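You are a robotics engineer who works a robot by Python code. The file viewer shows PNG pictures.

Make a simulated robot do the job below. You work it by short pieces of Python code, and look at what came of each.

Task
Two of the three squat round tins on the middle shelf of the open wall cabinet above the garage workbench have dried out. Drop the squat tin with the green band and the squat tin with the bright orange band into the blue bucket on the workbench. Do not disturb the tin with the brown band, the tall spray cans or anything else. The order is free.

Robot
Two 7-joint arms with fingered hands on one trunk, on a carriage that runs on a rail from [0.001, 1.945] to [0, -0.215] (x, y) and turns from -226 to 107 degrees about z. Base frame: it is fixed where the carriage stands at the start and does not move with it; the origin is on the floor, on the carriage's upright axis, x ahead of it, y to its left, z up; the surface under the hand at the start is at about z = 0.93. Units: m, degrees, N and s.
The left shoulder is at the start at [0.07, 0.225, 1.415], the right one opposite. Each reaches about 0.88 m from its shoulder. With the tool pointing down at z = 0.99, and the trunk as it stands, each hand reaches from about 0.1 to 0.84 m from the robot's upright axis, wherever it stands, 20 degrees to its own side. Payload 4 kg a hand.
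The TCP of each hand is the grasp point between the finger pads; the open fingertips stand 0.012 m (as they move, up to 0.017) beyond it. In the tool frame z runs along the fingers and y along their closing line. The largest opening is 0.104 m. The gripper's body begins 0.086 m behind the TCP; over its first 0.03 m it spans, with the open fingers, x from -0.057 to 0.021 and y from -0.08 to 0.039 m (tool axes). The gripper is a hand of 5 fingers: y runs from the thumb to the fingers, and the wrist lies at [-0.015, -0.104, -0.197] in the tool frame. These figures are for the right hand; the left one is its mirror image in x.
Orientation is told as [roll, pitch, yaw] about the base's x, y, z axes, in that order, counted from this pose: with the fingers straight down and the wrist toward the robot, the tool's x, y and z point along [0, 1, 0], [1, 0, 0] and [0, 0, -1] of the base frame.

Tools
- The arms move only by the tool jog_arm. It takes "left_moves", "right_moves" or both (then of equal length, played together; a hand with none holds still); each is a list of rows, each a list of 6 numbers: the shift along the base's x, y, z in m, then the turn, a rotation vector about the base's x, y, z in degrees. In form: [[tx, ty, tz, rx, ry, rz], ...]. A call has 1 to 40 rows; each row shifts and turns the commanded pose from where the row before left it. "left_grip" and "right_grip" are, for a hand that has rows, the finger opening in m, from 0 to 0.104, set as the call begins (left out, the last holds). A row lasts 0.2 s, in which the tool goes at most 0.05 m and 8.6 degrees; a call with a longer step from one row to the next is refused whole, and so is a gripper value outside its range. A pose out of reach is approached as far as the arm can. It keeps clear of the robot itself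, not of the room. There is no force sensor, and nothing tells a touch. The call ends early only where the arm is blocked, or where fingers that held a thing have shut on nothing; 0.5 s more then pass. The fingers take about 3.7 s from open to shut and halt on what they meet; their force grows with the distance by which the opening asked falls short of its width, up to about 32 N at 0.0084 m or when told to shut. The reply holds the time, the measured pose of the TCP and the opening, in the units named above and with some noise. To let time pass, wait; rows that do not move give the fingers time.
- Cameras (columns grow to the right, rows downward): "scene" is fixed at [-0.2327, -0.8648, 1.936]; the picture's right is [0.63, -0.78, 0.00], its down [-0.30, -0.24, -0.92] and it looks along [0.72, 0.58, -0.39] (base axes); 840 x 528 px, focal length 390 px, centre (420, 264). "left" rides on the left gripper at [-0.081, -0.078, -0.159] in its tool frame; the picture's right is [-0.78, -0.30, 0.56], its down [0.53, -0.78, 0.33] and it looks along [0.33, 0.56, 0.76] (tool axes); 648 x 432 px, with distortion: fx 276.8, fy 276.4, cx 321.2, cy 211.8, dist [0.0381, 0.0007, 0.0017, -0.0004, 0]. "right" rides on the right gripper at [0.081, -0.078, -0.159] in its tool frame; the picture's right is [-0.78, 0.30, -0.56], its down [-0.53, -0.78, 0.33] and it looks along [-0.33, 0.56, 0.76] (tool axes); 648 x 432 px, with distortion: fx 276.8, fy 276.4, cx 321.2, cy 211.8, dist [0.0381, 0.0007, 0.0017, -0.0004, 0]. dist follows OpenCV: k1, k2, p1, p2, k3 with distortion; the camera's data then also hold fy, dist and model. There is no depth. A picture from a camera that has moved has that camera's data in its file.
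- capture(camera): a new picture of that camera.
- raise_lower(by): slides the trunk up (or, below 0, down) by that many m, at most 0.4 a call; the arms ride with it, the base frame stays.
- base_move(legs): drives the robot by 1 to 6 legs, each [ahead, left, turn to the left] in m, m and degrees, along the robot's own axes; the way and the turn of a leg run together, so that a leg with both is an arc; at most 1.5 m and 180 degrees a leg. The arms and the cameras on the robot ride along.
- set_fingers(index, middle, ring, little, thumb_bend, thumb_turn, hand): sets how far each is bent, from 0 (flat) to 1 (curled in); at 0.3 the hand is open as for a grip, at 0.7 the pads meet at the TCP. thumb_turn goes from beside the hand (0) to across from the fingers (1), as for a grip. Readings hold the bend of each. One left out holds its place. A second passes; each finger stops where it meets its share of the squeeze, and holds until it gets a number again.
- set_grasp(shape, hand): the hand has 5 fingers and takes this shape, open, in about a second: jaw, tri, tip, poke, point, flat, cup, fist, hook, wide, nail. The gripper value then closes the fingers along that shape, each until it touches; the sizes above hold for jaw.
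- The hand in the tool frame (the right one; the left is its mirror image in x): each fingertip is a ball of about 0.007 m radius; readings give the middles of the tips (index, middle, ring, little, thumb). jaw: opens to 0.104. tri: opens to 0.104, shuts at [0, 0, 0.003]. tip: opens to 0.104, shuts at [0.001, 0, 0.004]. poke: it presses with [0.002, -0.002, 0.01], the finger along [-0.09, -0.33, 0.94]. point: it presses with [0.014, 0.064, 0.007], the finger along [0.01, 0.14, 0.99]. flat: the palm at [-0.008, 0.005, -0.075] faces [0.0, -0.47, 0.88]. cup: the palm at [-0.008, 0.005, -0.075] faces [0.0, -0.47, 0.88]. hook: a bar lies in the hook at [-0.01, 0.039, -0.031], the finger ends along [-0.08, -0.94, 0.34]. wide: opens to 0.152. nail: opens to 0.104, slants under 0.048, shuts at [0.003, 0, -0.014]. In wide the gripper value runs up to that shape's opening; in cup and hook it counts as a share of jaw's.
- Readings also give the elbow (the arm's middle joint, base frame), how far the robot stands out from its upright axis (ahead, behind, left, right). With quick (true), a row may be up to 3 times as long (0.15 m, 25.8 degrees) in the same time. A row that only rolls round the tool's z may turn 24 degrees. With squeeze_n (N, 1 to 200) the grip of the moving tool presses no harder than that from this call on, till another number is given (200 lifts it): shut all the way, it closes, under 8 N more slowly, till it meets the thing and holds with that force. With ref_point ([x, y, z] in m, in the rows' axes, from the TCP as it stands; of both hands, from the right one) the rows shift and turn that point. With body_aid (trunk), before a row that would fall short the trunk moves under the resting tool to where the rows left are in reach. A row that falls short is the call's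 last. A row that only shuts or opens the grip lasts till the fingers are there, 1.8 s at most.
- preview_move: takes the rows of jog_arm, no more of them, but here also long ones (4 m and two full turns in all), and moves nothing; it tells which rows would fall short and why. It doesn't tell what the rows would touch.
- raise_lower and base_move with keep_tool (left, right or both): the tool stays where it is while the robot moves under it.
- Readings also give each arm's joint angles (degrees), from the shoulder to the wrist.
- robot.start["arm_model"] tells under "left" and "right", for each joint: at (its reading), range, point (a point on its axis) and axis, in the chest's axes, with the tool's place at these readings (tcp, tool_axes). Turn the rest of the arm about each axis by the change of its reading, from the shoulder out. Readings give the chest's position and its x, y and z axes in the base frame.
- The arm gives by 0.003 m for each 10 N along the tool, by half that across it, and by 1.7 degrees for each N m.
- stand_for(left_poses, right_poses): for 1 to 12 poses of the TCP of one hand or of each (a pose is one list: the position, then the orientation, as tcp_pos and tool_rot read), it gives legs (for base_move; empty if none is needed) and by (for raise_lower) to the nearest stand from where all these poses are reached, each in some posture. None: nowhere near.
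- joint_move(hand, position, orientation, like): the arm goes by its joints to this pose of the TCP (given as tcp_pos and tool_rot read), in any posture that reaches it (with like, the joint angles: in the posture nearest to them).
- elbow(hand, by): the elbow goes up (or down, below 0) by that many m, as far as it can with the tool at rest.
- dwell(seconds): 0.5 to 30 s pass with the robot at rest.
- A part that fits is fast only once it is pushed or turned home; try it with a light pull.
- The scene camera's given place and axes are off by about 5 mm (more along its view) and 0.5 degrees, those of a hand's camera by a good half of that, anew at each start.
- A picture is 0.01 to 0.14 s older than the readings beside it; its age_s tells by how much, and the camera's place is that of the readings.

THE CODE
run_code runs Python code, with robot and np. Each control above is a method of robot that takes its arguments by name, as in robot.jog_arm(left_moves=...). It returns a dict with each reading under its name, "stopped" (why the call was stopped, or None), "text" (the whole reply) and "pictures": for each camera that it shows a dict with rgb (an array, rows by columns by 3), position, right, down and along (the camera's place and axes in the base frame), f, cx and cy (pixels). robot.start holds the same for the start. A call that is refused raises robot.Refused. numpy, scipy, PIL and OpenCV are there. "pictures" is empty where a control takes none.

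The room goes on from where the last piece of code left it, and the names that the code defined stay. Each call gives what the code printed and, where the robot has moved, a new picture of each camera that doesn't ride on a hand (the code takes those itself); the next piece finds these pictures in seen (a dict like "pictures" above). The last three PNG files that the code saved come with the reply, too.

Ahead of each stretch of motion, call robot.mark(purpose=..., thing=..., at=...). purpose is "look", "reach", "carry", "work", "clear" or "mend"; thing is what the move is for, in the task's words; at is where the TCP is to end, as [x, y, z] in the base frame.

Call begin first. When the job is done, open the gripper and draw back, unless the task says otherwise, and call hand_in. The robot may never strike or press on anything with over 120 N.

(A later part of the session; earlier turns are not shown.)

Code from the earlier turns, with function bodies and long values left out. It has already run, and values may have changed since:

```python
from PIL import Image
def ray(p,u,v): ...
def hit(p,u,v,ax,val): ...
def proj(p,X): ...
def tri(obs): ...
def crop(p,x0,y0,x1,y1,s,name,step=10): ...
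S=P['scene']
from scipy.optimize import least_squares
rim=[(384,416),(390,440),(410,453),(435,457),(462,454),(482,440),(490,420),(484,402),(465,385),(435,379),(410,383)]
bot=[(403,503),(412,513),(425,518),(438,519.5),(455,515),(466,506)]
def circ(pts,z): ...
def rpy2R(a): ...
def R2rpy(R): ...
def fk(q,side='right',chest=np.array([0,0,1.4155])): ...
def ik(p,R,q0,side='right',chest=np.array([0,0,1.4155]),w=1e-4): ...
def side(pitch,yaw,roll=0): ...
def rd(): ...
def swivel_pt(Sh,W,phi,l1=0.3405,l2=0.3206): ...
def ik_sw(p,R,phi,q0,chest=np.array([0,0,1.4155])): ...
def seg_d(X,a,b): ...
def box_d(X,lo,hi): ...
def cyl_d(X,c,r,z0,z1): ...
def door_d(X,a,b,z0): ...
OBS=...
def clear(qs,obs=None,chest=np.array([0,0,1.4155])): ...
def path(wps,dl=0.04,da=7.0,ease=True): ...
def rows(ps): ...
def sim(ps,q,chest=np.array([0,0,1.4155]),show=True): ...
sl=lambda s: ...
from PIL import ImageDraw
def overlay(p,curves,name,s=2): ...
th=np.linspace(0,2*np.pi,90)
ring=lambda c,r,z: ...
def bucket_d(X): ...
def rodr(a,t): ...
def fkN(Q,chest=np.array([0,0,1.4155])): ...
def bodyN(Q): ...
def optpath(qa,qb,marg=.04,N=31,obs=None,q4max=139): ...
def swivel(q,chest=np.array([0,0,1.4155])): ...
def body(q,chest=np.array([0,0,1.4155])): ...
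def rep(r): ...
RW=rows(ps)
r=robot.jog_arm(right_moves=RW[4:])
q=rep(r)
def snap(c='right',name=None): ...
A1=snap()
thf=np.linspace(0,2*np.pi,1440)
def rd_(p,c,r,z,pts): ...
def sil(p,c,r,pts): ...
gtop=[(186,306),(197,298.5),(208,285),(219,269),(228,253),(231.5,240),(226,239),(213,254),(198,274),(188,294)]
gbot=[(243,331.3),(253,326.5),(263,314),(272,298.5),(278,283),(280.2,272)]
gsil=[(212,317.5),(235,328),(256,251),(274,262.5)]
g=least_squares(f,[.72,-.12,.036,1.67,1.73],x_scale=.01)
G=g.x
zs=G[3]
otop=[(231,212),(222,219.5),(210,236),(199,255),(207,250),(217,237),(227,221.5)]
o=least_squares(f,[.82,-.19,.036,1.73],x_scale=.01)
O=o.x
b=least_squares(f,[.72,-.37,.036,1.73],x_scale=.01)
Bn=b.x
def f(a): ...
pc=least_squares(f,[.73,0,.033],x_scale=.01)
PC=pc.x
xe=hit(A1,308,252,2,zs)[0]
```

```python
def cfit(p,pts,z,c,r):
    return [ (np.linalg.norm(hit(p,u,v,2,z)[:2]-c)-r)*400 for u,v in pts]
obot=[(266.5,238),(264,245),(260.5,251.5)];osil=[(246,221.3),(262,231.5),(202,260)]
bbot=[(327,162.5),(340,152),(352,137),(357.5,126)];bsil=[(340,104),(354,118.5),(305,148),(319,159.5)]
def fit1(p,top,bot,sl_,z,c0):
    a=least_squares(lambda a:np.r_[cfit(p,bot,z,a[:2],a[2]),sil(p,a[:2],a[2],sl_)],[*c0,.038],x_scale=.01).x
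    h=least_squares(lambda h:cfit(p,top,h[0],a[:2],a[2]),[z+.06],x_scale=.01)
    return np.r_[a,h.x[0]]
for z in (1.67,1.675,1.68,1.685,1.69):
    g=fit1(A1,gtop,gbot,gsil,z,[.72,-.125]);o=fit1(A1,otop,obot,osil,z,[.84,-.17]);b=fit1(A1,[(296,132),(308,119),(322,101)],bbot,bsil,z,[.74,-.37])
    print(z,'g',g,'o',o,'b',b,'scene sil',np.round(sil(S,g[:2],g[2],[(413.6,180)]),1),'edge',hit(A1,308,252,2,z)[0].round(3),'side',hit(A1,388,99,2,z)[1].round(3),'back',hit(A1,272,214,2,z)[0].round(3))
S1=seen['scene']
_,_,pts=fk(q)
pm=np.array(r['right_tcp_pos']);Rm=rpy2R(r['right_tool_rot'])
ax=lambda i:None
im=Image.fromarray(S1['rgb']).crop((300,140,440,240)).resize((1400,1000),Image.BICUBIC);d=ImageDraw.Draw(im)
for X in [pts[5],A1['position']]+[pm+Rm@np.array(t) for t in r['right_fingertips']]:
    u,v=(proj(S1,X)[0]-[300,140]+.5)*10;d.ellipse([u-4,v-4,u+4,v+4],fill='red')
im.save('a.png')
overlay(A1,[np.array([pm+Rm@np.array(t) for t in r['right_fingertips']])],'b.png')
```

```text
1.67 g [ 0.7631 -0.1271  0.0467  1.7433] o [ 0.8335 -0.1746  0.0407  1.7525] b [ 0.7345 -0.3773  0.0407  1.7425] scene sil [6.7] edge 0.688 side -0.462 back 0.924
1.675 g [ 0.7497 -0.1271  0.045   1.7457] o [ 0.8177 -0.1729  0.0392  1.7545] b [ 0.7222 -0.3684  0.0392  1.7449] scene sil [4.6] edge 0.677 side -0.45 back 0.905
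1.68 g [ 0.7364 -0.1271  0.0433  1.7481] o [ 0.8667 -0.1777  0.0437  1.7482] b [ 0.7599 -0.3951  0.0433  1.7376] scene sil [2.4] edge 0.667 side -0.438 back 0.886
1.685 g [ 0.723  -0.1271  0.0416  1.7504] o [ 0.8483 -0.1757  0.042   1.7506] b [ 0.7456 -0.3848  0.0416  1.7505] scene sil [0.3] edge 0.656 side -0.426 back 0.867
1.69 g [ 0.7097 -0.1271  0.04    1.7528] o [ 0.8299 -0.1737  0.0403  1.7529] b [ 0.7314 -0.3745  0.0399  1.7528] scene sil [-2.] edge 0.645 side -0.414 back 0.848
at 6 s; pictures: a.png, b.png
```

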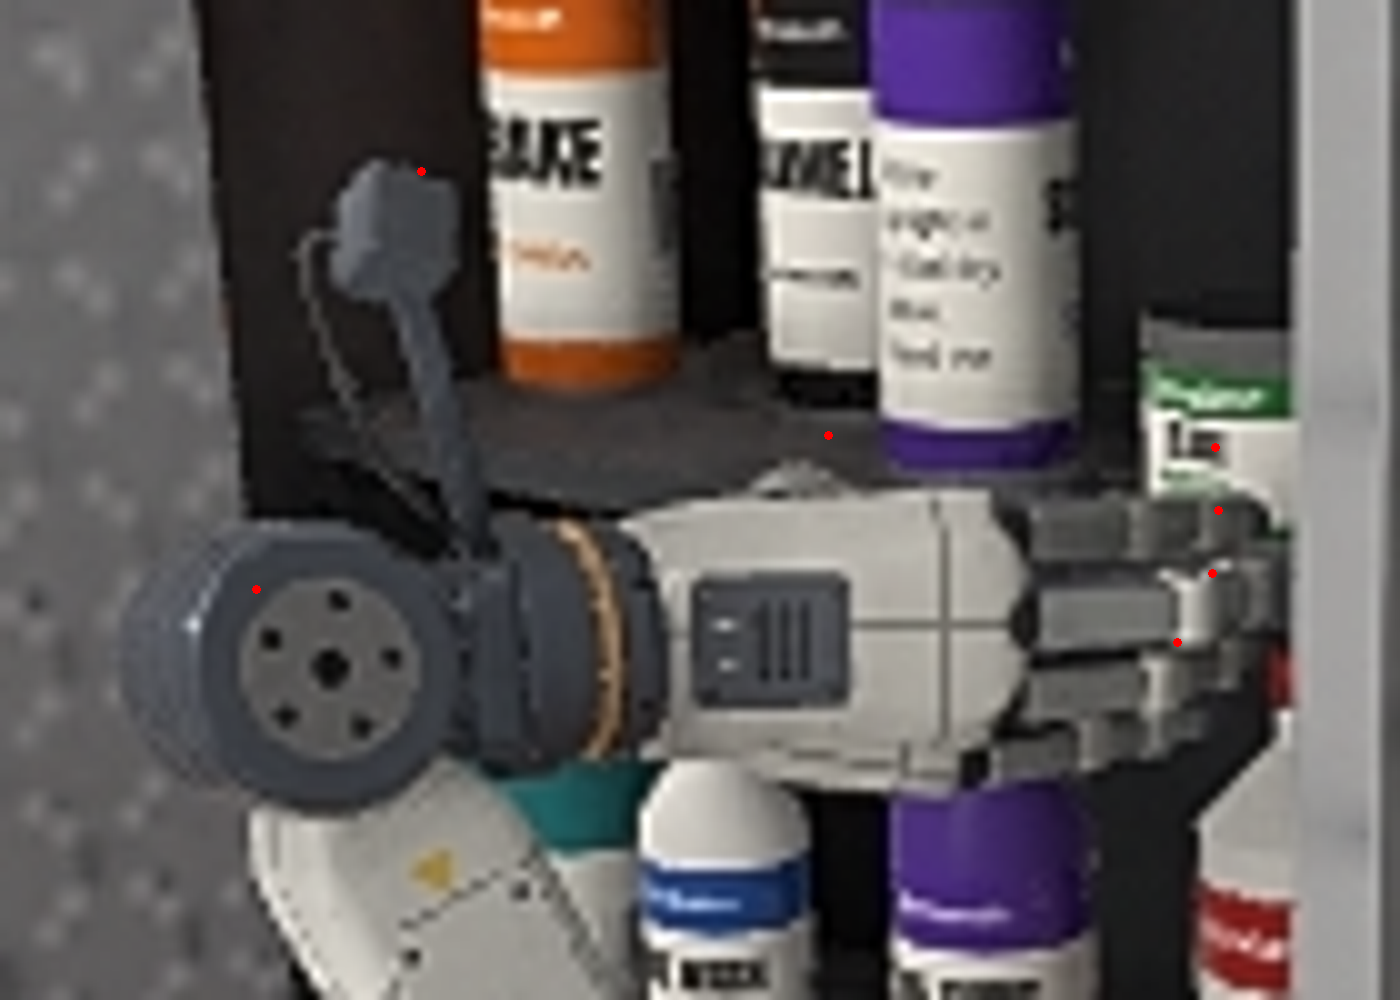

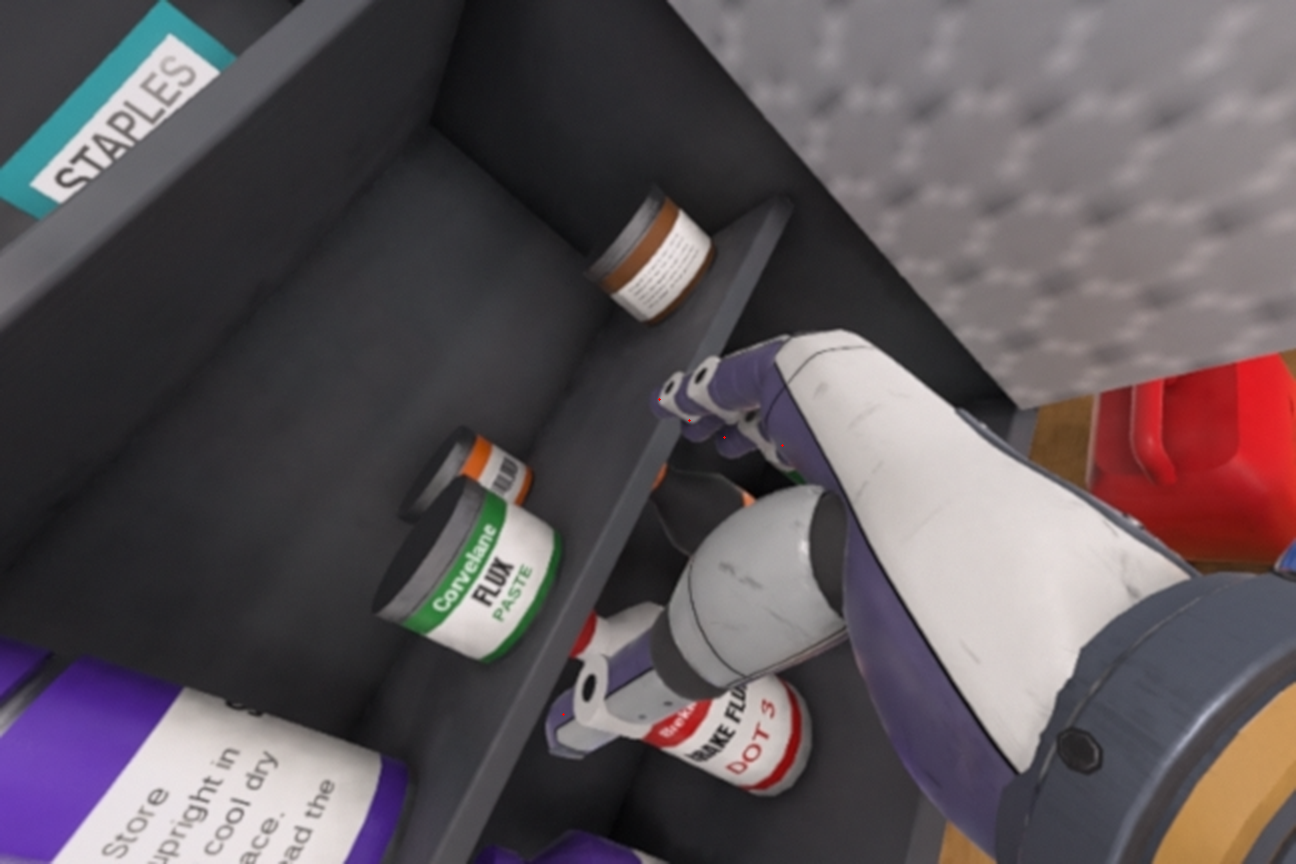

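```python
def cropm(p,x0,y0,x1,y1,s,name,X=(),step=10,gain=1):
    p2=dict(p);p2['rgb']=np.clip(p['rgb']*float(gain),0,255).astype(np.uint8)
    crop(p2,x0,y0,x1,y1,s,name,step);im=Image.open(name);d=ImageDraw.Draw(im)
    for x in X:
        for uv in proj(p,x):
            u,v=(uv-[x0,y0]+.5)*s;d.ellipse([u-1.5,v-1.5,u+1.5,v+1.5],fill='red')
    im.save(name)
def ball(p,c,rr=.007):
    d=c-p['position'];d/=np.linalg.norm(d);u=np.cross(d,[0,0,1]);u/=np.linalg.norm(u);v=np.cross(d,u)
    return np.r_[[c],c+rr*(np.outer(np.cos(th[::3]),u)+np.outer(np.sin(th[::3]),v))]
T1=[pm+Rm@np.array(t) for t in r['right_fingertips']]
print(proj(A1,T1))
cropm(A1,315,170,415,250,10,'a.png',[ball(A1,t) for t in T1],gain=1.5)
cropm(A1,260,320,340,390,10,'b.png',[ball(A1,t) for t in T1],gain=1.5)
st=robot.start
TL=[np.array(st['left_tcp_pos'])+rpy2R(st['left_tool_rot'])@np.array(t) for t in st['left_fingertips']]
TR=[np.array(st['right_tcp_pos'])+rpy2R(st['right_tool_rot'])@np.array(t) for t in st['right_fingertips']]
print(proj(S,TL),proj(S,TR),proj(S,T1))
cropm(S,300,310,420,510,7,'c.png',[ball(S,t)[:1] for t in TL+TR])
```

```text
[[329.1497 199.1536]
 [344.2151 209.622 ]
 [361.7419 218.1129]
 [390.9824 222.3733]
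 [281.1505 356.6233]]
[[390.6783 329.867 ]
 [387.7019 328.4351]
 [384.5656 326.166 ]
 [381.0525 320.7162]
 [367.3303 343.2185]] [[355.1493 460.0014]
 [359.3869 463.1197]
 [363.3148 465.1362]
 [366.425  463.6914]
 [323.7432 490.1352]] [[421.099  184.244 ]
 [421.391  190.5214]
 [420.7176 196.8339]
 [417.2458 203.7253]
 [382.3569 183.0802]]
at 6 s; pictures: a.png, b.png, c.png
```

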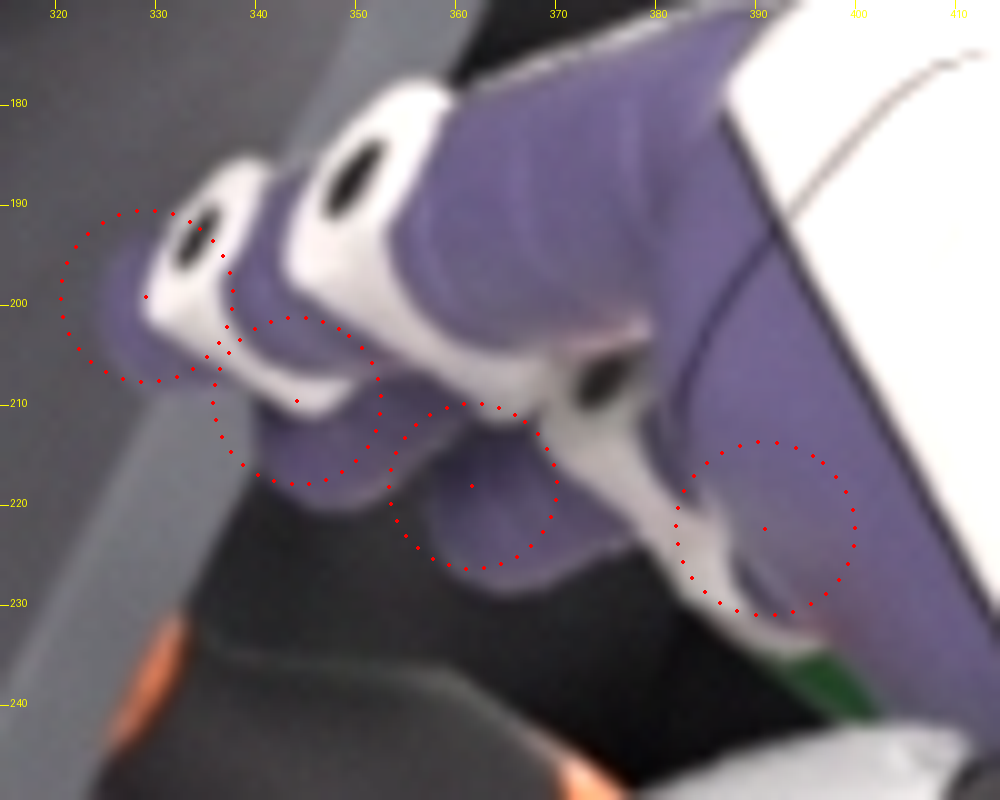

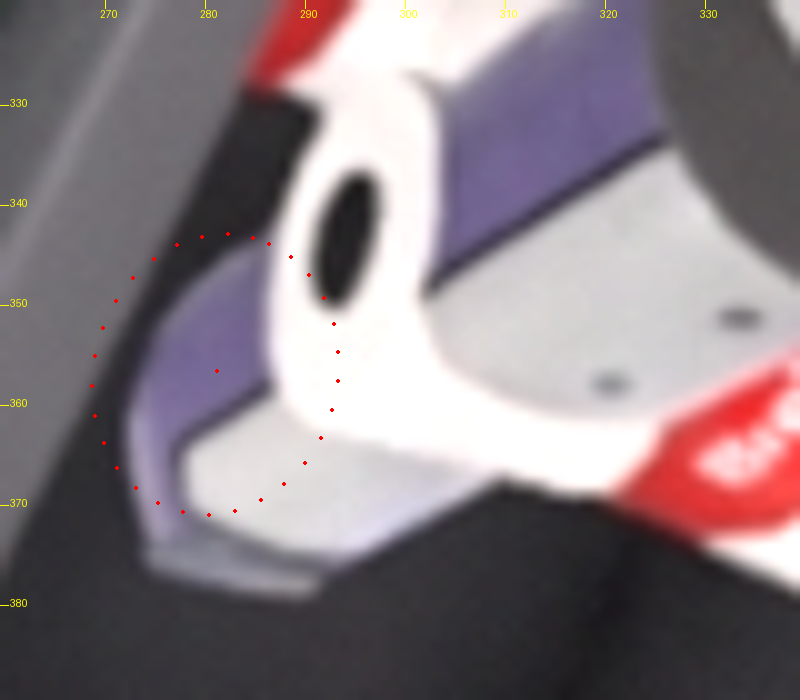

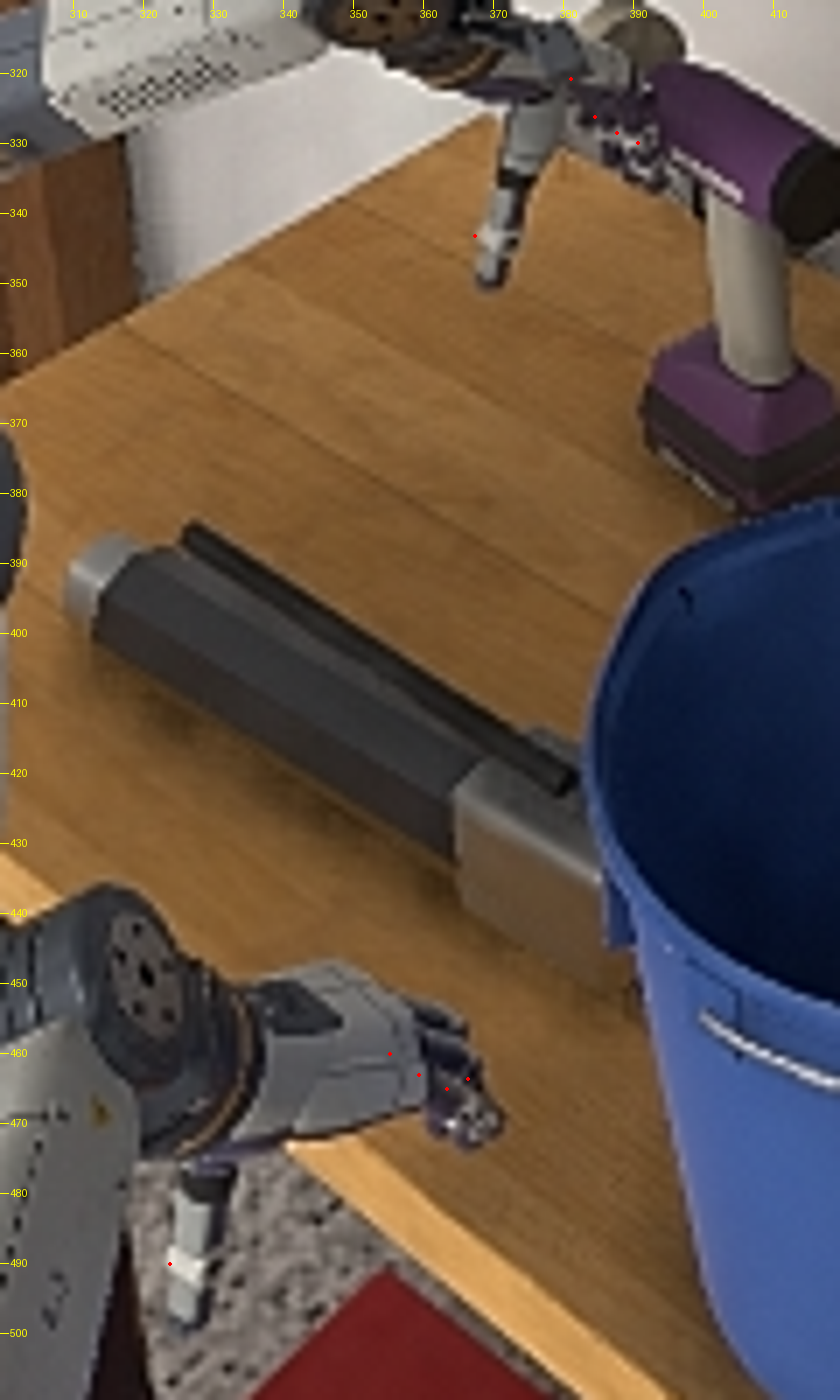

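```python
def corS(p):
    p=dict(p);p['position']=p['position']-.002*p['right']-.005*p['down'];p['cx']+=1.6;p['cy']+=4.3;return p
def corH(p):
    p=dict(p);p['position']=p['position']-.0022*p['right']-.0012*p['down'];p['cx']+=.9;p['cy']+=.5;return p
Sc=corS(S);A1c=corH(A1)
print('FLUX text',tri([(A1c,245.8,290.3),(Sc,419,184)]))
print('Corvelane e',tri([(A1c,245,263.5),(Sc,425,179)]))
def fit1(p,top,bot,sl_,z,c0=None):
    Bp=np.array([hit(p,u,v,2,z)[:2] for u,v in bot]).mean(0);d=Bp-p['position'][:2];c0=Bp+.035*d/np.linalg.norm(d)
    a=least_squares(lambda a:np.r_[cfit(p,bot,z,a[:2],a[2]),sil(p,a[:2],a[2],sl_)],[*c0,.04],x_scale=.01).x
    h=least_squares(lambda h:cfit(p,top,h[0],a[:2],a[2]),[z+.063],x_scale=.01)
    return np.r_[a,h.x[0]]
for z in (1.68,1.685,1.69,1.695):
    g=fit1(A1c,gtop,gbot,gsil,z);o=fit1(A1c,otop,obot,osil,z);b=fit1(A1c,[(296,132),(308,119),(322,101)],bbot,bsil,z)
    print(z,'g',g,'o',o,'b',b,'scene sil',np.round(sil(Sc,g[:2],g[2],[(413.6,180)]),1),np.round(cfit(Sc,[(425,194)],z,g[:2],g[2]),1),'edge',hit(A1c,308,252,2,z)[0].round(3),'side',hit(A1c,388,99,2,z)[1].round(3),'back',hit(A1c,272,214,2,z)[0].round(3))
pc=least_squares(lambda a:np.r_[sil(Sc,a[:2],a[2],[(386.8,152),(387.7,180),(406.8,152),(407.6,180)]),sil(A1c,a[:2],a[2],[(92,343),(190,376)])],[.73,0,.033],x_scale=.01);PC=pc.x;print('purple',PC)
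print('door hinge bottom',tri([(A1c,510,204),(Sc,494,304)]))
zb=tri([(A1c,510,204),(Sc,494,304)])[0][2]
print('door',hit(Sc,429,374,2,zb),hit(Sc,435,375,2,zb),hit(A1c,646,173,2,zb))
print('upper shelf under edge',hit(A1c,0,165,0,.65),hit(A1c,186,0,0,.65),hit(Sc,428,115,0,.65))
print('cab bottom',hit(Sc,504,316,0,.625),hit(Sc,324,254,0,.625))
def circ(pts,z):
    Q=np.array([hit(Sc,u,v,2,z)[:2] for u,v in pts])
    r=least_squares(lambda a:np.linalg.norm(Q-a[:2],axis=1)-a[2],[*Q.mean(0),.1]);return r.x,np.abs(r.fun).max()
print(circ(bot,.93))
for z in (1.17,1.18,1.19,1.2):print(z,circ(rim,z))
```

```text
FLUX text (array([ 0.6739, -0.1254,  1.7197]), [array([1.4, 0.9]), array([ 0.1, -0.5])])
Corvelane e (array([ 0.6745, -0.1472,  1.7356]), [array([0.4, 0.2]), array([ 0. , -0.1])])
1.68 g [ 0.7469 -0.1271  0.0444  1.7499] o [ 0.8825 -0.1792  0.045   1.7502] b [ 0.7724 -0.403   0.0445  1.7395] scene sil [6.4] [-4.] edge 0.675 side -0.447 back 0.904
1.685 g [ 0.7334 -0.1271  0.0428  1.7522] o [ 0.8639 -0.1773  0.0432  1.7526] b [ 0.7579 -0.3925  0.0429  1.7523] scene sil [4.2] [-2.1] edge 0.665 side -0.435 back 0.884
1.69 g [ 0.7199 -0.1271  0.0411  1.7546] o [ 0.8453 -0.1753  0.0415  1.7549] b [ 0.7435 -0.3821  0.0412  1.7547] scene sil [2.] [1.8] edge 0.654 side -0.423 back 0.865
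1.695 g [ 0.7065 -0.1271  0.0394  1.7569] o [ 0.8267 -0.1733  0.0398  1.7573] b [ 0.729  -0.3716  0.0395  1.757 ] scene sil [-0.2] [6.8] edge 0.643 side -0.411 back 0.845
purple [0.7203 0.0031 0.0321]
door hinge bottom (array([ 0.625 , -0.4256,  1.4328]), [array([-1.5, -1. ]), array([-0.7,  0.7])])
door [ 0.2807 -0.4696  1.4328] [ 0.2858 -0.481   1.4328] [ 0.4872 -0.448   1.4328]
upper shelf under edge [ 0.65   -0.1258  1.9112] [ 0.65   -0.3161  1.9106] [ 0.65   -0.1759  1.911 ]
cab bottom [ 0.625  -0.46    1.4097] [0.625  0.3071 1.406 ]
(array([ 0.412 , -0.3933,  0.1098]), np.float64(0.00163461190947492))
1.17 (array([ 0.4269, -0.3828,  0.1436]), np.float64(0.004310671409526012))
1.18 (array([ 0.4183, -0.389 ,  0.1417]), np.float64(0.004254732434522179))
1.19 (array([ 0.4098, -0.3953,  0.1398]), np.float64(0.004198793459769534))
1.2 (array([ 0.4012, -0.4015,  0.138 ]), np.float64(0.00414285448318899))
at 6 s; pictures: none, as the robot has not moved
```

```python
BC=np.array([.412,-.394])
def bucket_d(X):
    Y=np.c_[np.linalg.norm(X[:,:2]-BC,axis=1),X[:,2],0*X[:,0]]
    return np.minimum(seg_d(Y,[.106,.93,0],[.128,1.187,0])-.005,seg_d(Y,[.128,1.182,0],[.142,1.182,0])-.007)
zs=1.693;G=np.array([.711,-.127]);O=np.array([.834,-.174]);Bn=np.array([.735,-.376])
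OBS.update({'bucket':bucket_d,'rdoor':lambda X:door_d(X,(.625,-.425),(.28,-.47),1.425),
 'cab':lambda X:box_d(X,[.622,-.46,1.405],[.9,.31,1.44]),
 'low':lambda X:box_d(X,[.66,-.46,1.405],[.9,.31,1.68]),
 'shelf':lambda X:box_d(X,[.645,-.46,1.673],[.9,.31,zs]),
 'upper':lambda X:box_d(X,[.645,-.46,1.908],[.9,.31,2.1]),
 'back':lambda X:.878-X[:,0],
 'purple':lambda X:cyl_d(X,PC[:2],.033,zs,1.89),
 'brown':lambda X:cyl_d(X,Bn,.041,zs,1.757),
 'orange':lambda X:cyl_d(X,O,.04,zs,1.757),
 'green':lambda X:cyl_d(X,G,.04,zs,1.757),
 'lfore':lambda X:seg_d(X,[.342,.272,1.243],[.52,.034,1.358])-.055,
 'lhand':lambda X:np.minimum(seg_d(X,[.547,-.063,1.321],[.55,.03,1.32])-.03,box_d(X,[.55,-.01,1.15],[.7,.08,1.30]))})
CH=np.array([0,0,1.4445])
for pit,yaw in [(15,15),(15,20),(18,20),(18,25),(20,25)]:
    R=side(pit,yaw);pp=np.r_[O,1.742]+.005*np.array([np.cos(np.radians(yaw)),np.sin(np.radians(yaw)),0])
    qq,e=ik(pp,R,np.array([110,0,-19,30,-10,-60,100.]),'right',CH,w=1e-3);c=clear([qq],chest=CH)
    print(pit,yaw,qq.round(0),round(e,4),{k:v[:2] for k,v in c.items() if v[0]<.05})
Rg=side(18,14);dirg=np.array([np.cos(np.radians(14)),np.sin(np.radians(14)),0])
pg=np.r_[G,1.742]+.008*dirg
ps=path([(pm+[0,0,.029],Rm),(pg-.075*dirg+[0,0,.008],side(12,14)),(pg,Rg)],dl=.025)
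qs=sim(ps,q,CH);print({k:v for k,v in clear(qs,chest=CH).items() if v[0]<.06})
```

```text
15 15 [111.  -5. -21.  23. -15. -65. 113.] 0.0 {'low': (0.016, 'tip'), 'shelf': (0.003, 'tip'), 'upper': (0.022, 'cam'), 'back': (0.011, 'tip'), 'orange': (0.008, 'hand'), 'green': (-0.037, 'hand')}
15 20 [108.  -3. -19.  29. -11. -64. 107.] 0.0 {'low': (0.016, 'tip'), 'shelf': (0.003, 'tip'), 'upper': (0.022, 'cam'), 'back': (0.006, 'tip'), 'orange': (0.008, 'hand'), 'green': (-0.037, 'hand')}
18 20 [112.  -4. -19.  21. -10. -63. 106.] 0.0 {'low': (0.018, 'tip'), 'shelf': (0.005, 'tip'), 'upper': (0.015, 'cam'), 'back': (0.006, 'tip'), 'orange': (0.008, 'hand'), 'green': (-0.03, 'hand')}
18 25 [110.  -2. -16.  26.  -6. -63. 100.] 0.0 {'low': (0.018, 'tip'), 'shelf': (0.005, 'tip'), 'upper': (0.015, 'cam'), 'back': (0.001, 'tip'), 'orange': (0.008, 'hand'), 'green': (-0.026, 'hand')}
20 25 [113.  -3. -16.  19.  -6. -62.  99.] 0.0 {'low': (0.019, 'tip'), 'shelf': (0.006, 'tip'), 'upper': (0.011, 'cam'), 'back': (0.001, 'tip'), 'orange': (0.007, 'hand'), 'green': (-0.022, 'hand')}
0 [ 0.562 -0.162  1.749] [  87.   -1.  -19.  108.  -24. -114.   99.] 0.0 [ 0.41  -0.213  1.449]
2 [ 0.599 -0.154  1.75 ] [  89.   -2.  -19.   99.  -23. -111.  100.] 0.0 [ 0.41  -0.206  1.459]
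4 [ 0.646 -0.143  1.75 ] [  92.   -4.  -19.   86.  -22. -106.  101.] 0.0 [ 0.408 -0.197  1.475]
6 [ 0.692 -0.132  1.746] [  95.   -5.  -19.   73.  -21. -101.  103.] 0.0 [ 0.405 -0.186  1.494]
8 [ 0.719 -0.125  1.742] [ 97.  -7. -19.  65. -21. -97. 104.] 0.0 [ 0.402 -0.179  1.506]
{'low': (0.018, 'tip', 8), 'shelf': (0.005, 'tip', 8), 'upper': (0.053, 'cam', 8), 'purple': (0.029, 'tip', 8), 'orange': (0.048, 'tip', 8), 'green': (0.006, 'hand', 8)}
at 6 s; pictures: none, as the robot has not moved
```

```python
robot.mark(purpose='reach',thing='squat tin with the green band',at=[float(x) for x in pg])
r=robot.raise_lower(by=0.029);q=rep(r)
def pose(r): return np.array(r['right_tcp_pos']),rpy2R(r['right_tool_rot'])
cur=pose(r)
tgt=(pg-.075*dirg+[0,0,.009],side(13,14))
ps=path([cur,tgt],dl=.03)
pv=robot.preview_move(right_moves=rows(ps));print(pv['text'])
if 'every row' in pv['text']:
    r=robot.jog_arm(right_moves=rows(ps));q=rep(r);print(tgt[0])
    A2=snap();A2c=corH(A2)
    overlay(A2c,[ring(G,.04,zs),ring(G,.04,1.756),ring(O,.04,zs),ring(O,.04,1.756),ring(Bn,.04,zs),ring(Bn,.04,1.756),ring(PC,PC[2],zs)],'a.png')
```

```text
stopped None t 7.1 tcp [0.5614, -0.164, 1.7493] [86.7, -0.3, -75.0] gap 0.1037 q [  87.5   -0.8  -19.2  107.9  -23.7 -114.    99.3] elbow [0.408, -0.2132, 1.4469] sw 28 chest [0.0005 0.0008 1.4442] left [0.6262, 0.0182, 1.1601]
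every row is in reach
right fingertips at the last pose, as now bent (base frame): [[0.663, -0.197, 1.756], [0.661, -0.199, 1.74], [0.653, -0.201, 1.724], [0.631, -0.204, 1.713], [0.633, -0.084, 1.751]]
stopped None t 8.6 tcp [0.6431, -0.1409, 1.7496] [77.3, 0.2, -75.9] gap 0.1037 q [  93.3   -2.   -21.5   86.2  -19.1 -107.9  103.3] elbow [0.4093, -0.2069, 1.4802] sw 29 chest [ 0.0004 -0.0005  1.4445] left [0.6257, 0.0181, 1.1602]
[ 0.646  -0.1432  1.751 ]
at 9 s; pictures: scene, right.png, a.png
```

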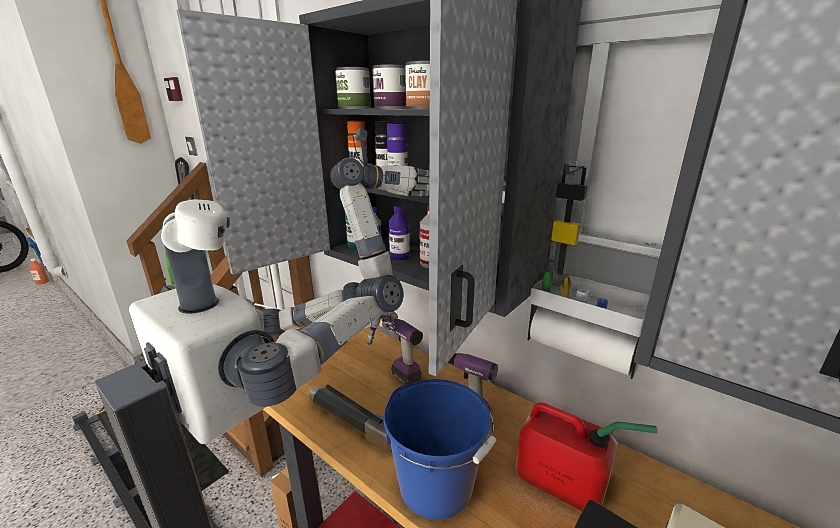

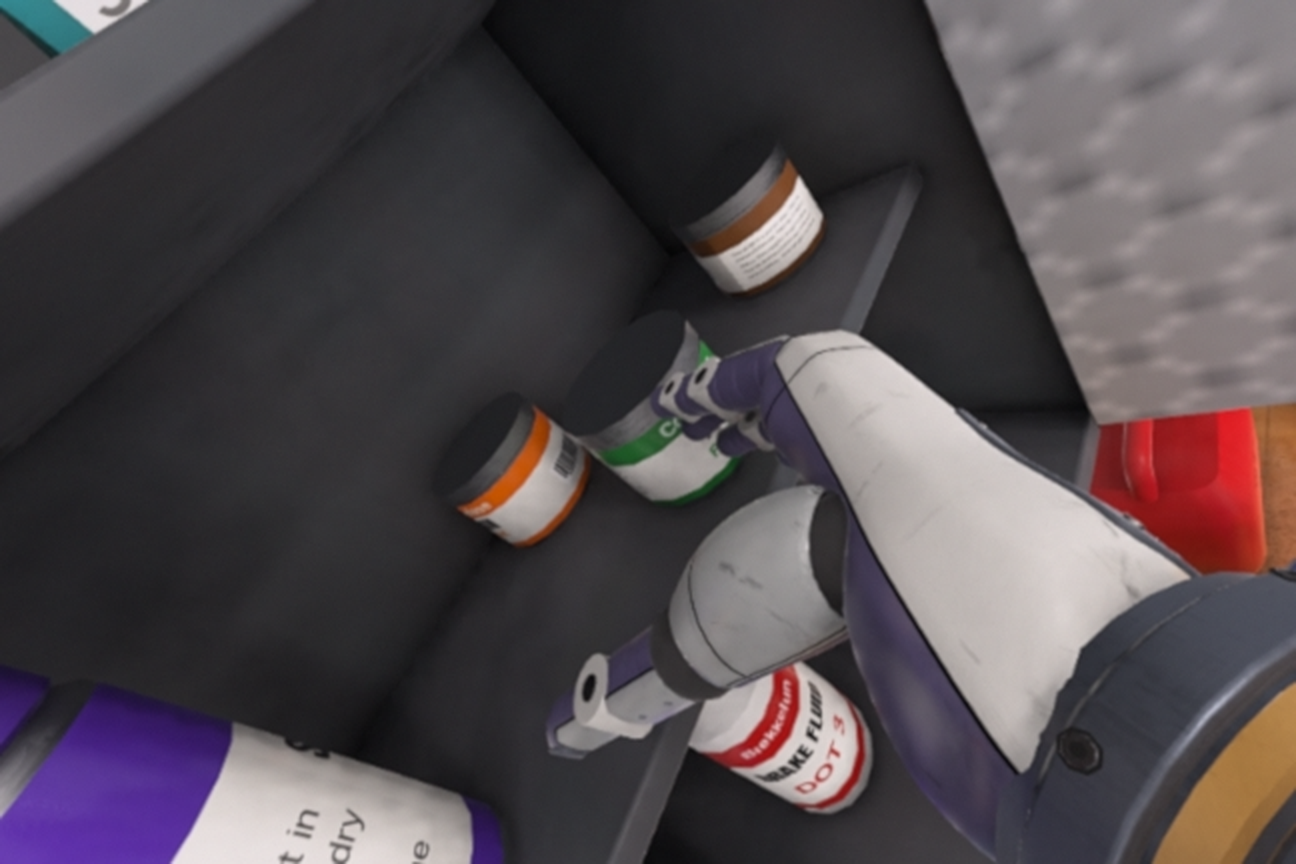

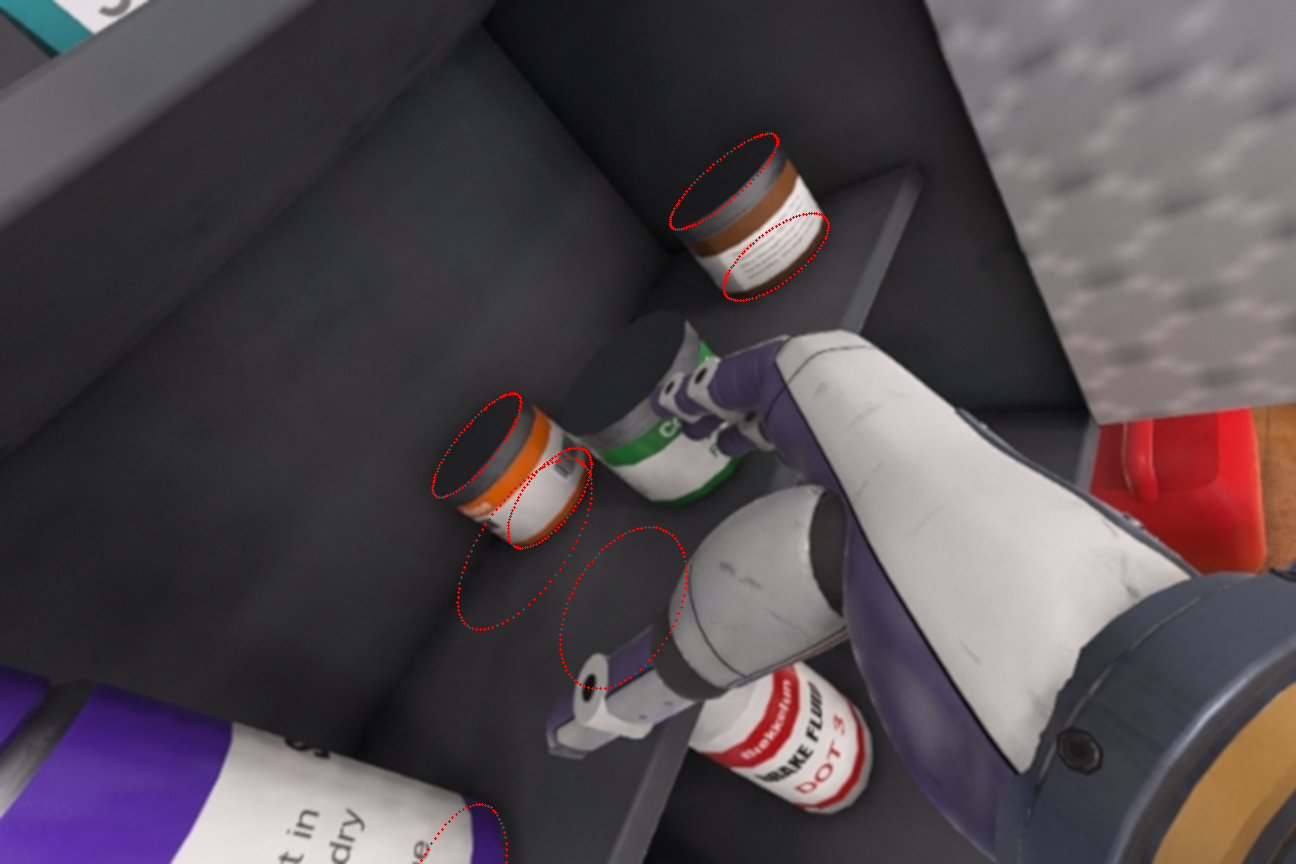

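```python
A3=snap();A3c=corH(A3)
print(np.abs(A3['rgb'].astype(int)-A2['rgb'])[150:260,270:380].mean())
cropm(A3,205,140,385,285,7,'a.png',gain=1.6)
```

```text
1.3372451790633608
at 9 s; pictures: right.png, a.png
```

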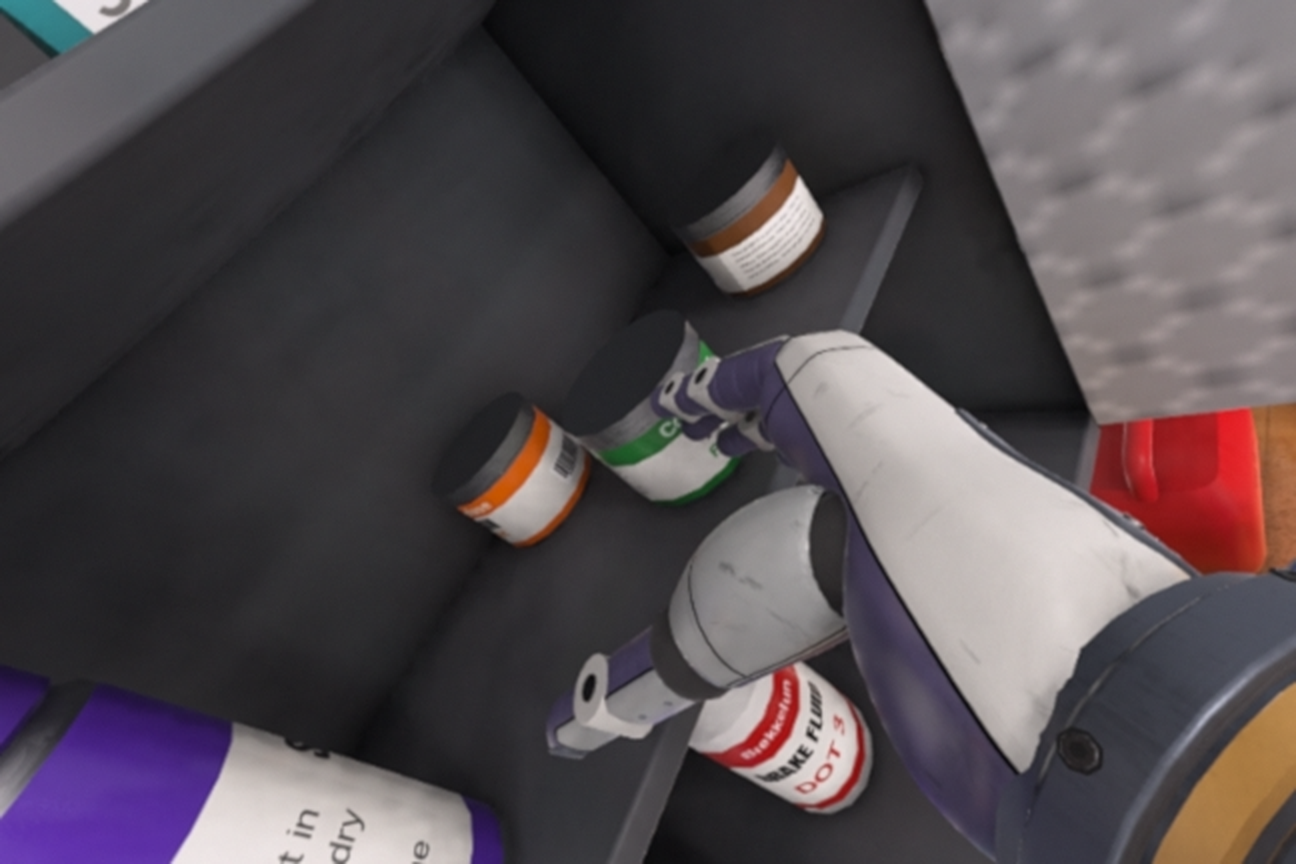

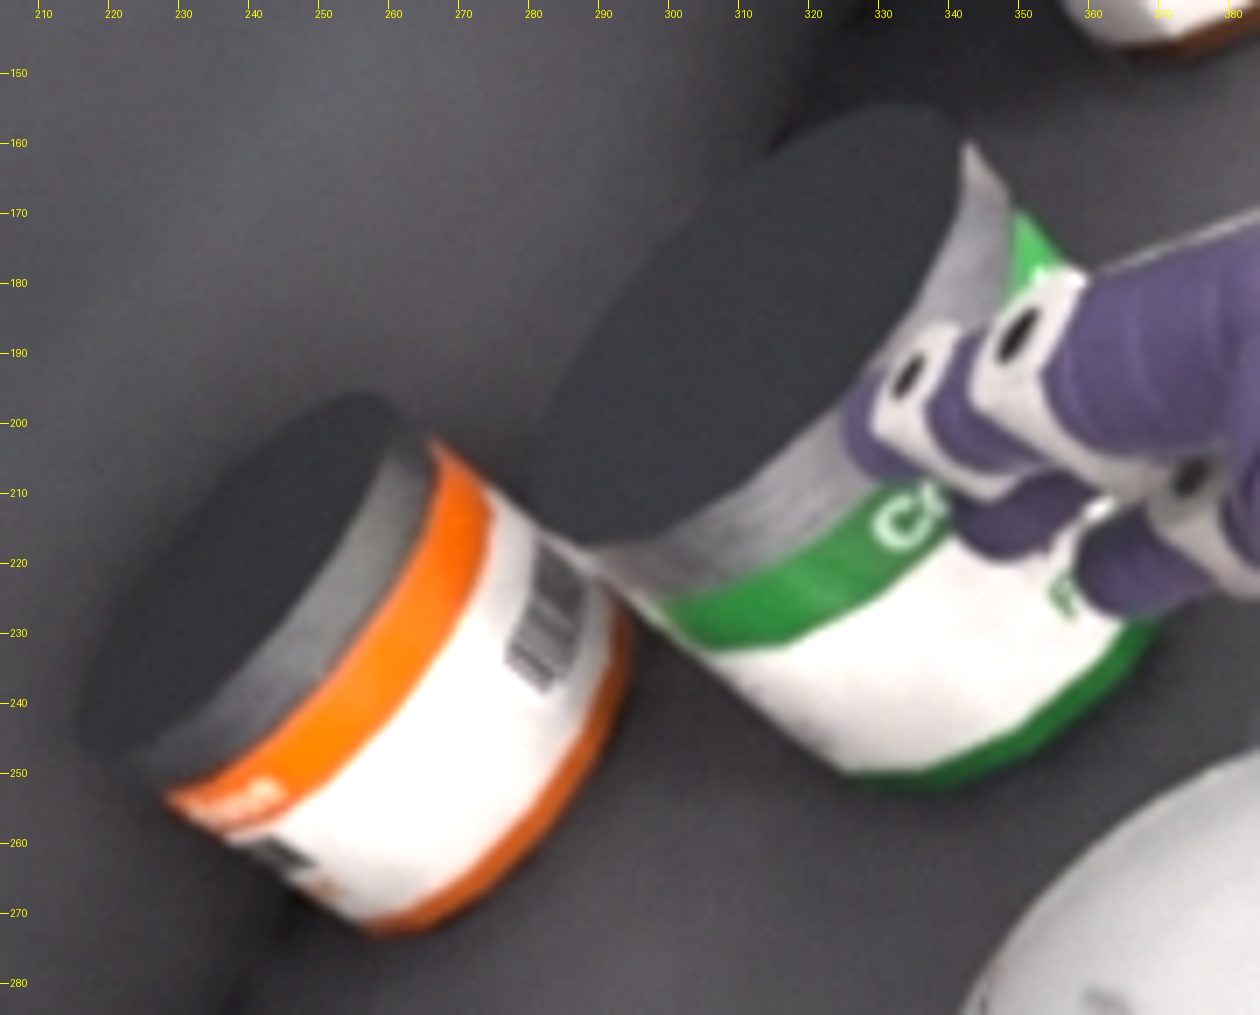

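```python
g2top=[(332,154.5),(320,158),(305,168),(290,185),(281,204),(289,217.5),(299,216),(311,208),(324,198),(336,180),(341.5,168)]
g2bot=[(330,252.5),(339,252.5),(351,248),(362,239.5),(369,231)]
g2sil=[(305,233),(324,249.5),(350,169.5),(355.5,176.5)]
o2top=[(256,195.5),(246,200),(232,212),(220,229),(215.5,243),(232,240),(244,228),(254,215),(259,205)]
o2bot=[(261,273.5),(272,268.5),(283,257),(291,244),(294.5,232)]
o2sil=[(228,254),(255,271),(266,202),(280,213.5)]
for z in (1.689,1.691,1.693,1.695,1.697):
    print(z,'g',fit1(A3c,g2top,g2bot,g2sil,z),'o',fit1(A3c,o2top,o2bot,o2sil,z),'o1',fit1(A1c,otop,obot,osil,z),'edge',hit(A3c,305,430,2,z)[0].round(4),hit(A1c,262,343,2,z)[0].round(4),'back',hit(A3c,222,304,2,z)[0].round(3))
print(tri([(A3c,455,83),(A1c,389,97)]), tri([(A3c,241.5,12),(A1c,215,61)]))
```

```text
1.689 g [ 0.7202 -0.2219  0.0405  1.7542] o [ 0.8448 -0.1769  0.0416  1.754 ] o1 [ 0.849  -0.1757  0.0419  1.7544] edge 0.6553 0.6526 back 0.885
1.691 g [ 0.7176 -0.2206  0.0401  1.7555] o [ 0.8408 -0.176   0.0412  1.7552] o1 [ 0.8416 -0.1749  0.0412  1.7554] edge 0.6535 0.6483 back 0.881
1.693 g [ 0.7151 -0.2192  0.0396  1.7567] o [ 0.8369 -0.1752  0.0407  1.7565] o1 [ 0.8341 -0.1741  0.0405  1.7563] edge 0.6517 0.6441 back 0.877
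1.695 g [ 0.7125 -0.2179  0.0391  1.758 ] o [ 0.8329 -0.1743  0.0402  1.7578] o1 [ 0.8267 -0.1733  0.0398  1.7573] edge 0.6498 0.6398 back 0.872
1.697 g [ 0.71   -0.2165  0.0387  1.7593] o [ 0.829  -0.1735  0.0398  1.7591] o1 [ 0.8192 -0.1725  0.0391  1.7582] edge 0.648 0.6356 back 0.868
(array([ 0.6592, -0.4314,  1.6883]), [array([-0.1,  0.2]), array([-0. , -0.2])]) (array([ 0.8762, -0.4294,  1.9119]), [array([0. , 0.1]), array([-0., -0.])])
at 9 s; pictures: none, as the robot has not moved
```

```python
zs=1.691;G=np.array([.7176,-.2206]);O=np.array([.840,-.1757]);Bn=np.array([.74,-.38])
Rg=side(18,14);pg=np.r_[G,1.741]+.008*dirg
cur=pose(r)
pre=(pg-.078*dirg+[0,0,.009],side(13,14))
ps=path([cur,([.631,-.175,1.75],side(12,14)),([.632,-.215,1.75],side(12,14)),pre],dl=.025)
qs=sim(ps,q,CH);c=clear(qs,chest=CH);print({k:v for k,v in c.items() if v[0]<.06})
pv=robot.preview_move(right_moves=rows(ps));print(pv['text'])
if 'every row' in pv['text'] and min(v[0] for v in c.values())>.008:
    robot.mark(purpose='reach',thing='squat tin with the green band',at=[float(x) for x in pg])
    r=robot.jog_arm(right_moves=rows(ps));q=rep(r);print(pre[0])
    A4=robot.capture(camera='right')['pictures']['right'];A4c=corH(A4)
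    overlay(A4c,[ring(G,.04,zs),ring(G,.04,1.7555),ring(O,.04,zs),ring(O,.04,1.7555),ring(Bn,.04,zs),ring(Bn,.04,1.7555)],'a.png')
```

```text
0 [ 0.643 -0.141  1.75 ] [  93.   -2.  -22.   86.  -19. -108.  103.] 0.0 [ 0.408 -0.206  1.481]
2 [ 0.631 -0.174  1.75 ] [  92.    1.  -19.   91.  -18. -109.  101.] 0.0 [ 0.409 -0.227  1.474]
4 [ 0.633 -0.219  1.75 ] [  91.    6.  -16.   93.  -15. -108.   97.] 0.0 [ 0.409 -0.253  1.468]
6 [ 0.65  -0.238  1.75 ] [  91.    7.  -15.   89.  -13. -105.   96.] 0.0 [ 0.408 -0.261  1.47 ]
{'low': (0.031, 'tip', 6), 'shelf': (0.014, 'tip', 6), 'green': (0.012, 'tip', 0)}
every row is in reach
right fingertips at the last pose, as now bent (base frame): [[0.67, -0.294, 1.757], [0.667, -0.295, 1.74], [0.66, -0.297, 1.725], [0.638, -0.301, 1.714], [0.639, -0.181, 1.751]]
stopped None t 10.4 tcp [0.6516, -0.2389, 1.7503] [76.9, -0.1, -76.1] gap 0.1037 q [  91.2    7.1  -14.8   89.2  -13.4 -104.6   96.3] elbow [0.4052, -0.2595, 1.4705] sw 20 chest [ 0.0004 -0.0002  1.4449] left [0.6241, 0.0185, 1.1595]
[ 0.6497 -0.2375  1.75  ]
at 10 s; pictures: scene, a.png
```

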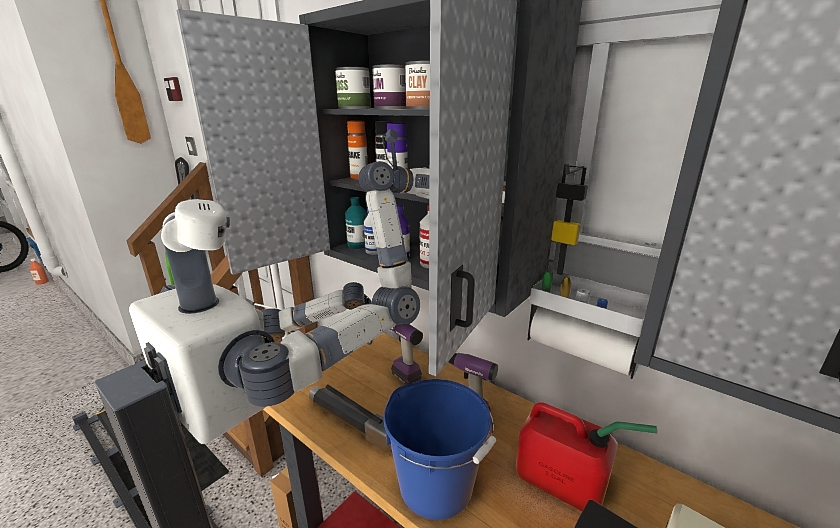

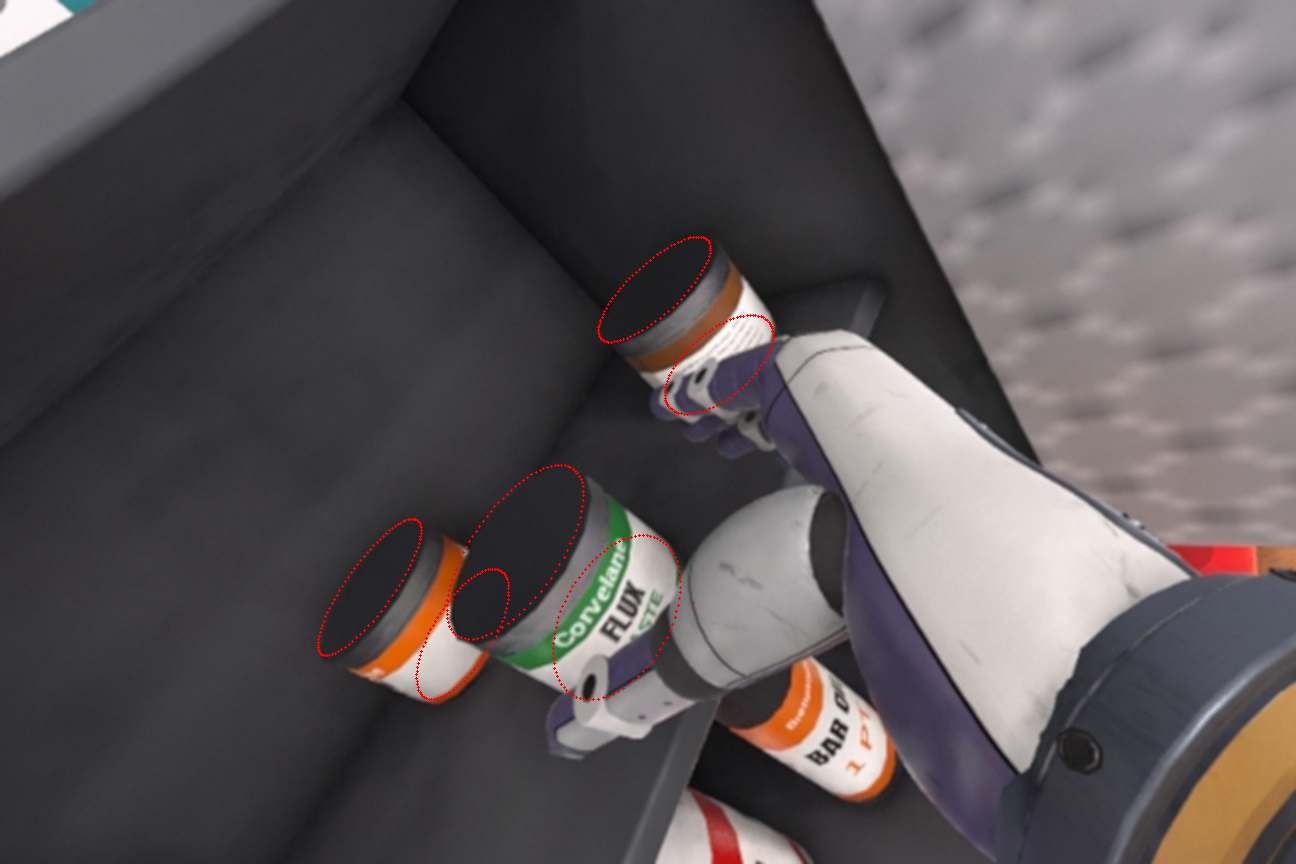

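```python
cur=((pose(r)[0]+pre[0])/2,pre[1])
ps=path([cur,(pg-.03*dirg+[0,0,.005],side(17,14)),(pg,Rg)],dl=.022)
qs=sim(ps,q,CH,False);c=clear(qs,chest=CH);print({k:v for k,v in c.items() if v[0]<.06})
r=robot.jog_arm(right_moves=rows(ps));q=rep(r);print(pg)
A5c=corH(robot.capture(camera='right')['pictures']['right'])
overlay(A5c,[ring(G,.04,zs),ring(G,.04,1.7555),ring(O,.04,zs),ring(O,.04,1.7555)],'a.png')
if r['stopped'] is None:
    r=robot.jog_arm(right_moves=[[0]*6],right_grip=0.0,squeeze_n=25);q=rep(r);print(r['right_bend'],r['right_fingertips'])
    A6c=corH(robot.capture(camera='right')['pictures']['right'])
    overlay(A6c,[ring(G,.04,zs),ring(G,.04,1.7555),ring(O,.04,zs),ring(O,.04,1.7555)],'b.png')
```

```text
{'low': (0.017, 'tip', 5), 'shelf': (0.006, 'tip', 5), 'upper': (0.048, 'cam', 5), 'brown': (0.045, 'hand', 5), 'green': (0.006, 'hand', 5)}
stopped None t 12.1 tcp [0.7266, -0.2196, 1.7431] [72.3, 0.2, -76.0] gap 0.1041 q [ 95.5   3.6 -16.9  69.4 -13.7 -94.4  99.3] elbow [0.4063, -0.2402, 1.4991] sw 21 chest [-0.0001  0.      1.4449] left [0.624, 0.0184, 1.1596]
[ 0.7254 -0.2187  1.741 ]
stopped None t 14.2 tcp [0.7267, -0.22, 1.7434] [72.3, -0.2, -76.1] gap 0.0782 q [ 95.5   3.7 -17.   69.5 -13.7 -94.4  99.1] elbow [0.4063, -0.2402, 1.4991] sw 21 chest [ 0.0001 -0.0002  1.445 ] left [0.6242, 0.0183, 1.1596]
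[0.45, 0.44, 0.43, 0.47, 0.34, 0.97] [[0.0055, 0.0385, 0.0045], [-0.0109, 0.0389, 0.0038], [-0.0284, 0.0421, -0.0007], [-0.0431, 0.0404, -0.0126], [0.0023, -0.0495, 0.0039]]
at 14 s; pictures: scene, a.png, b.png
```

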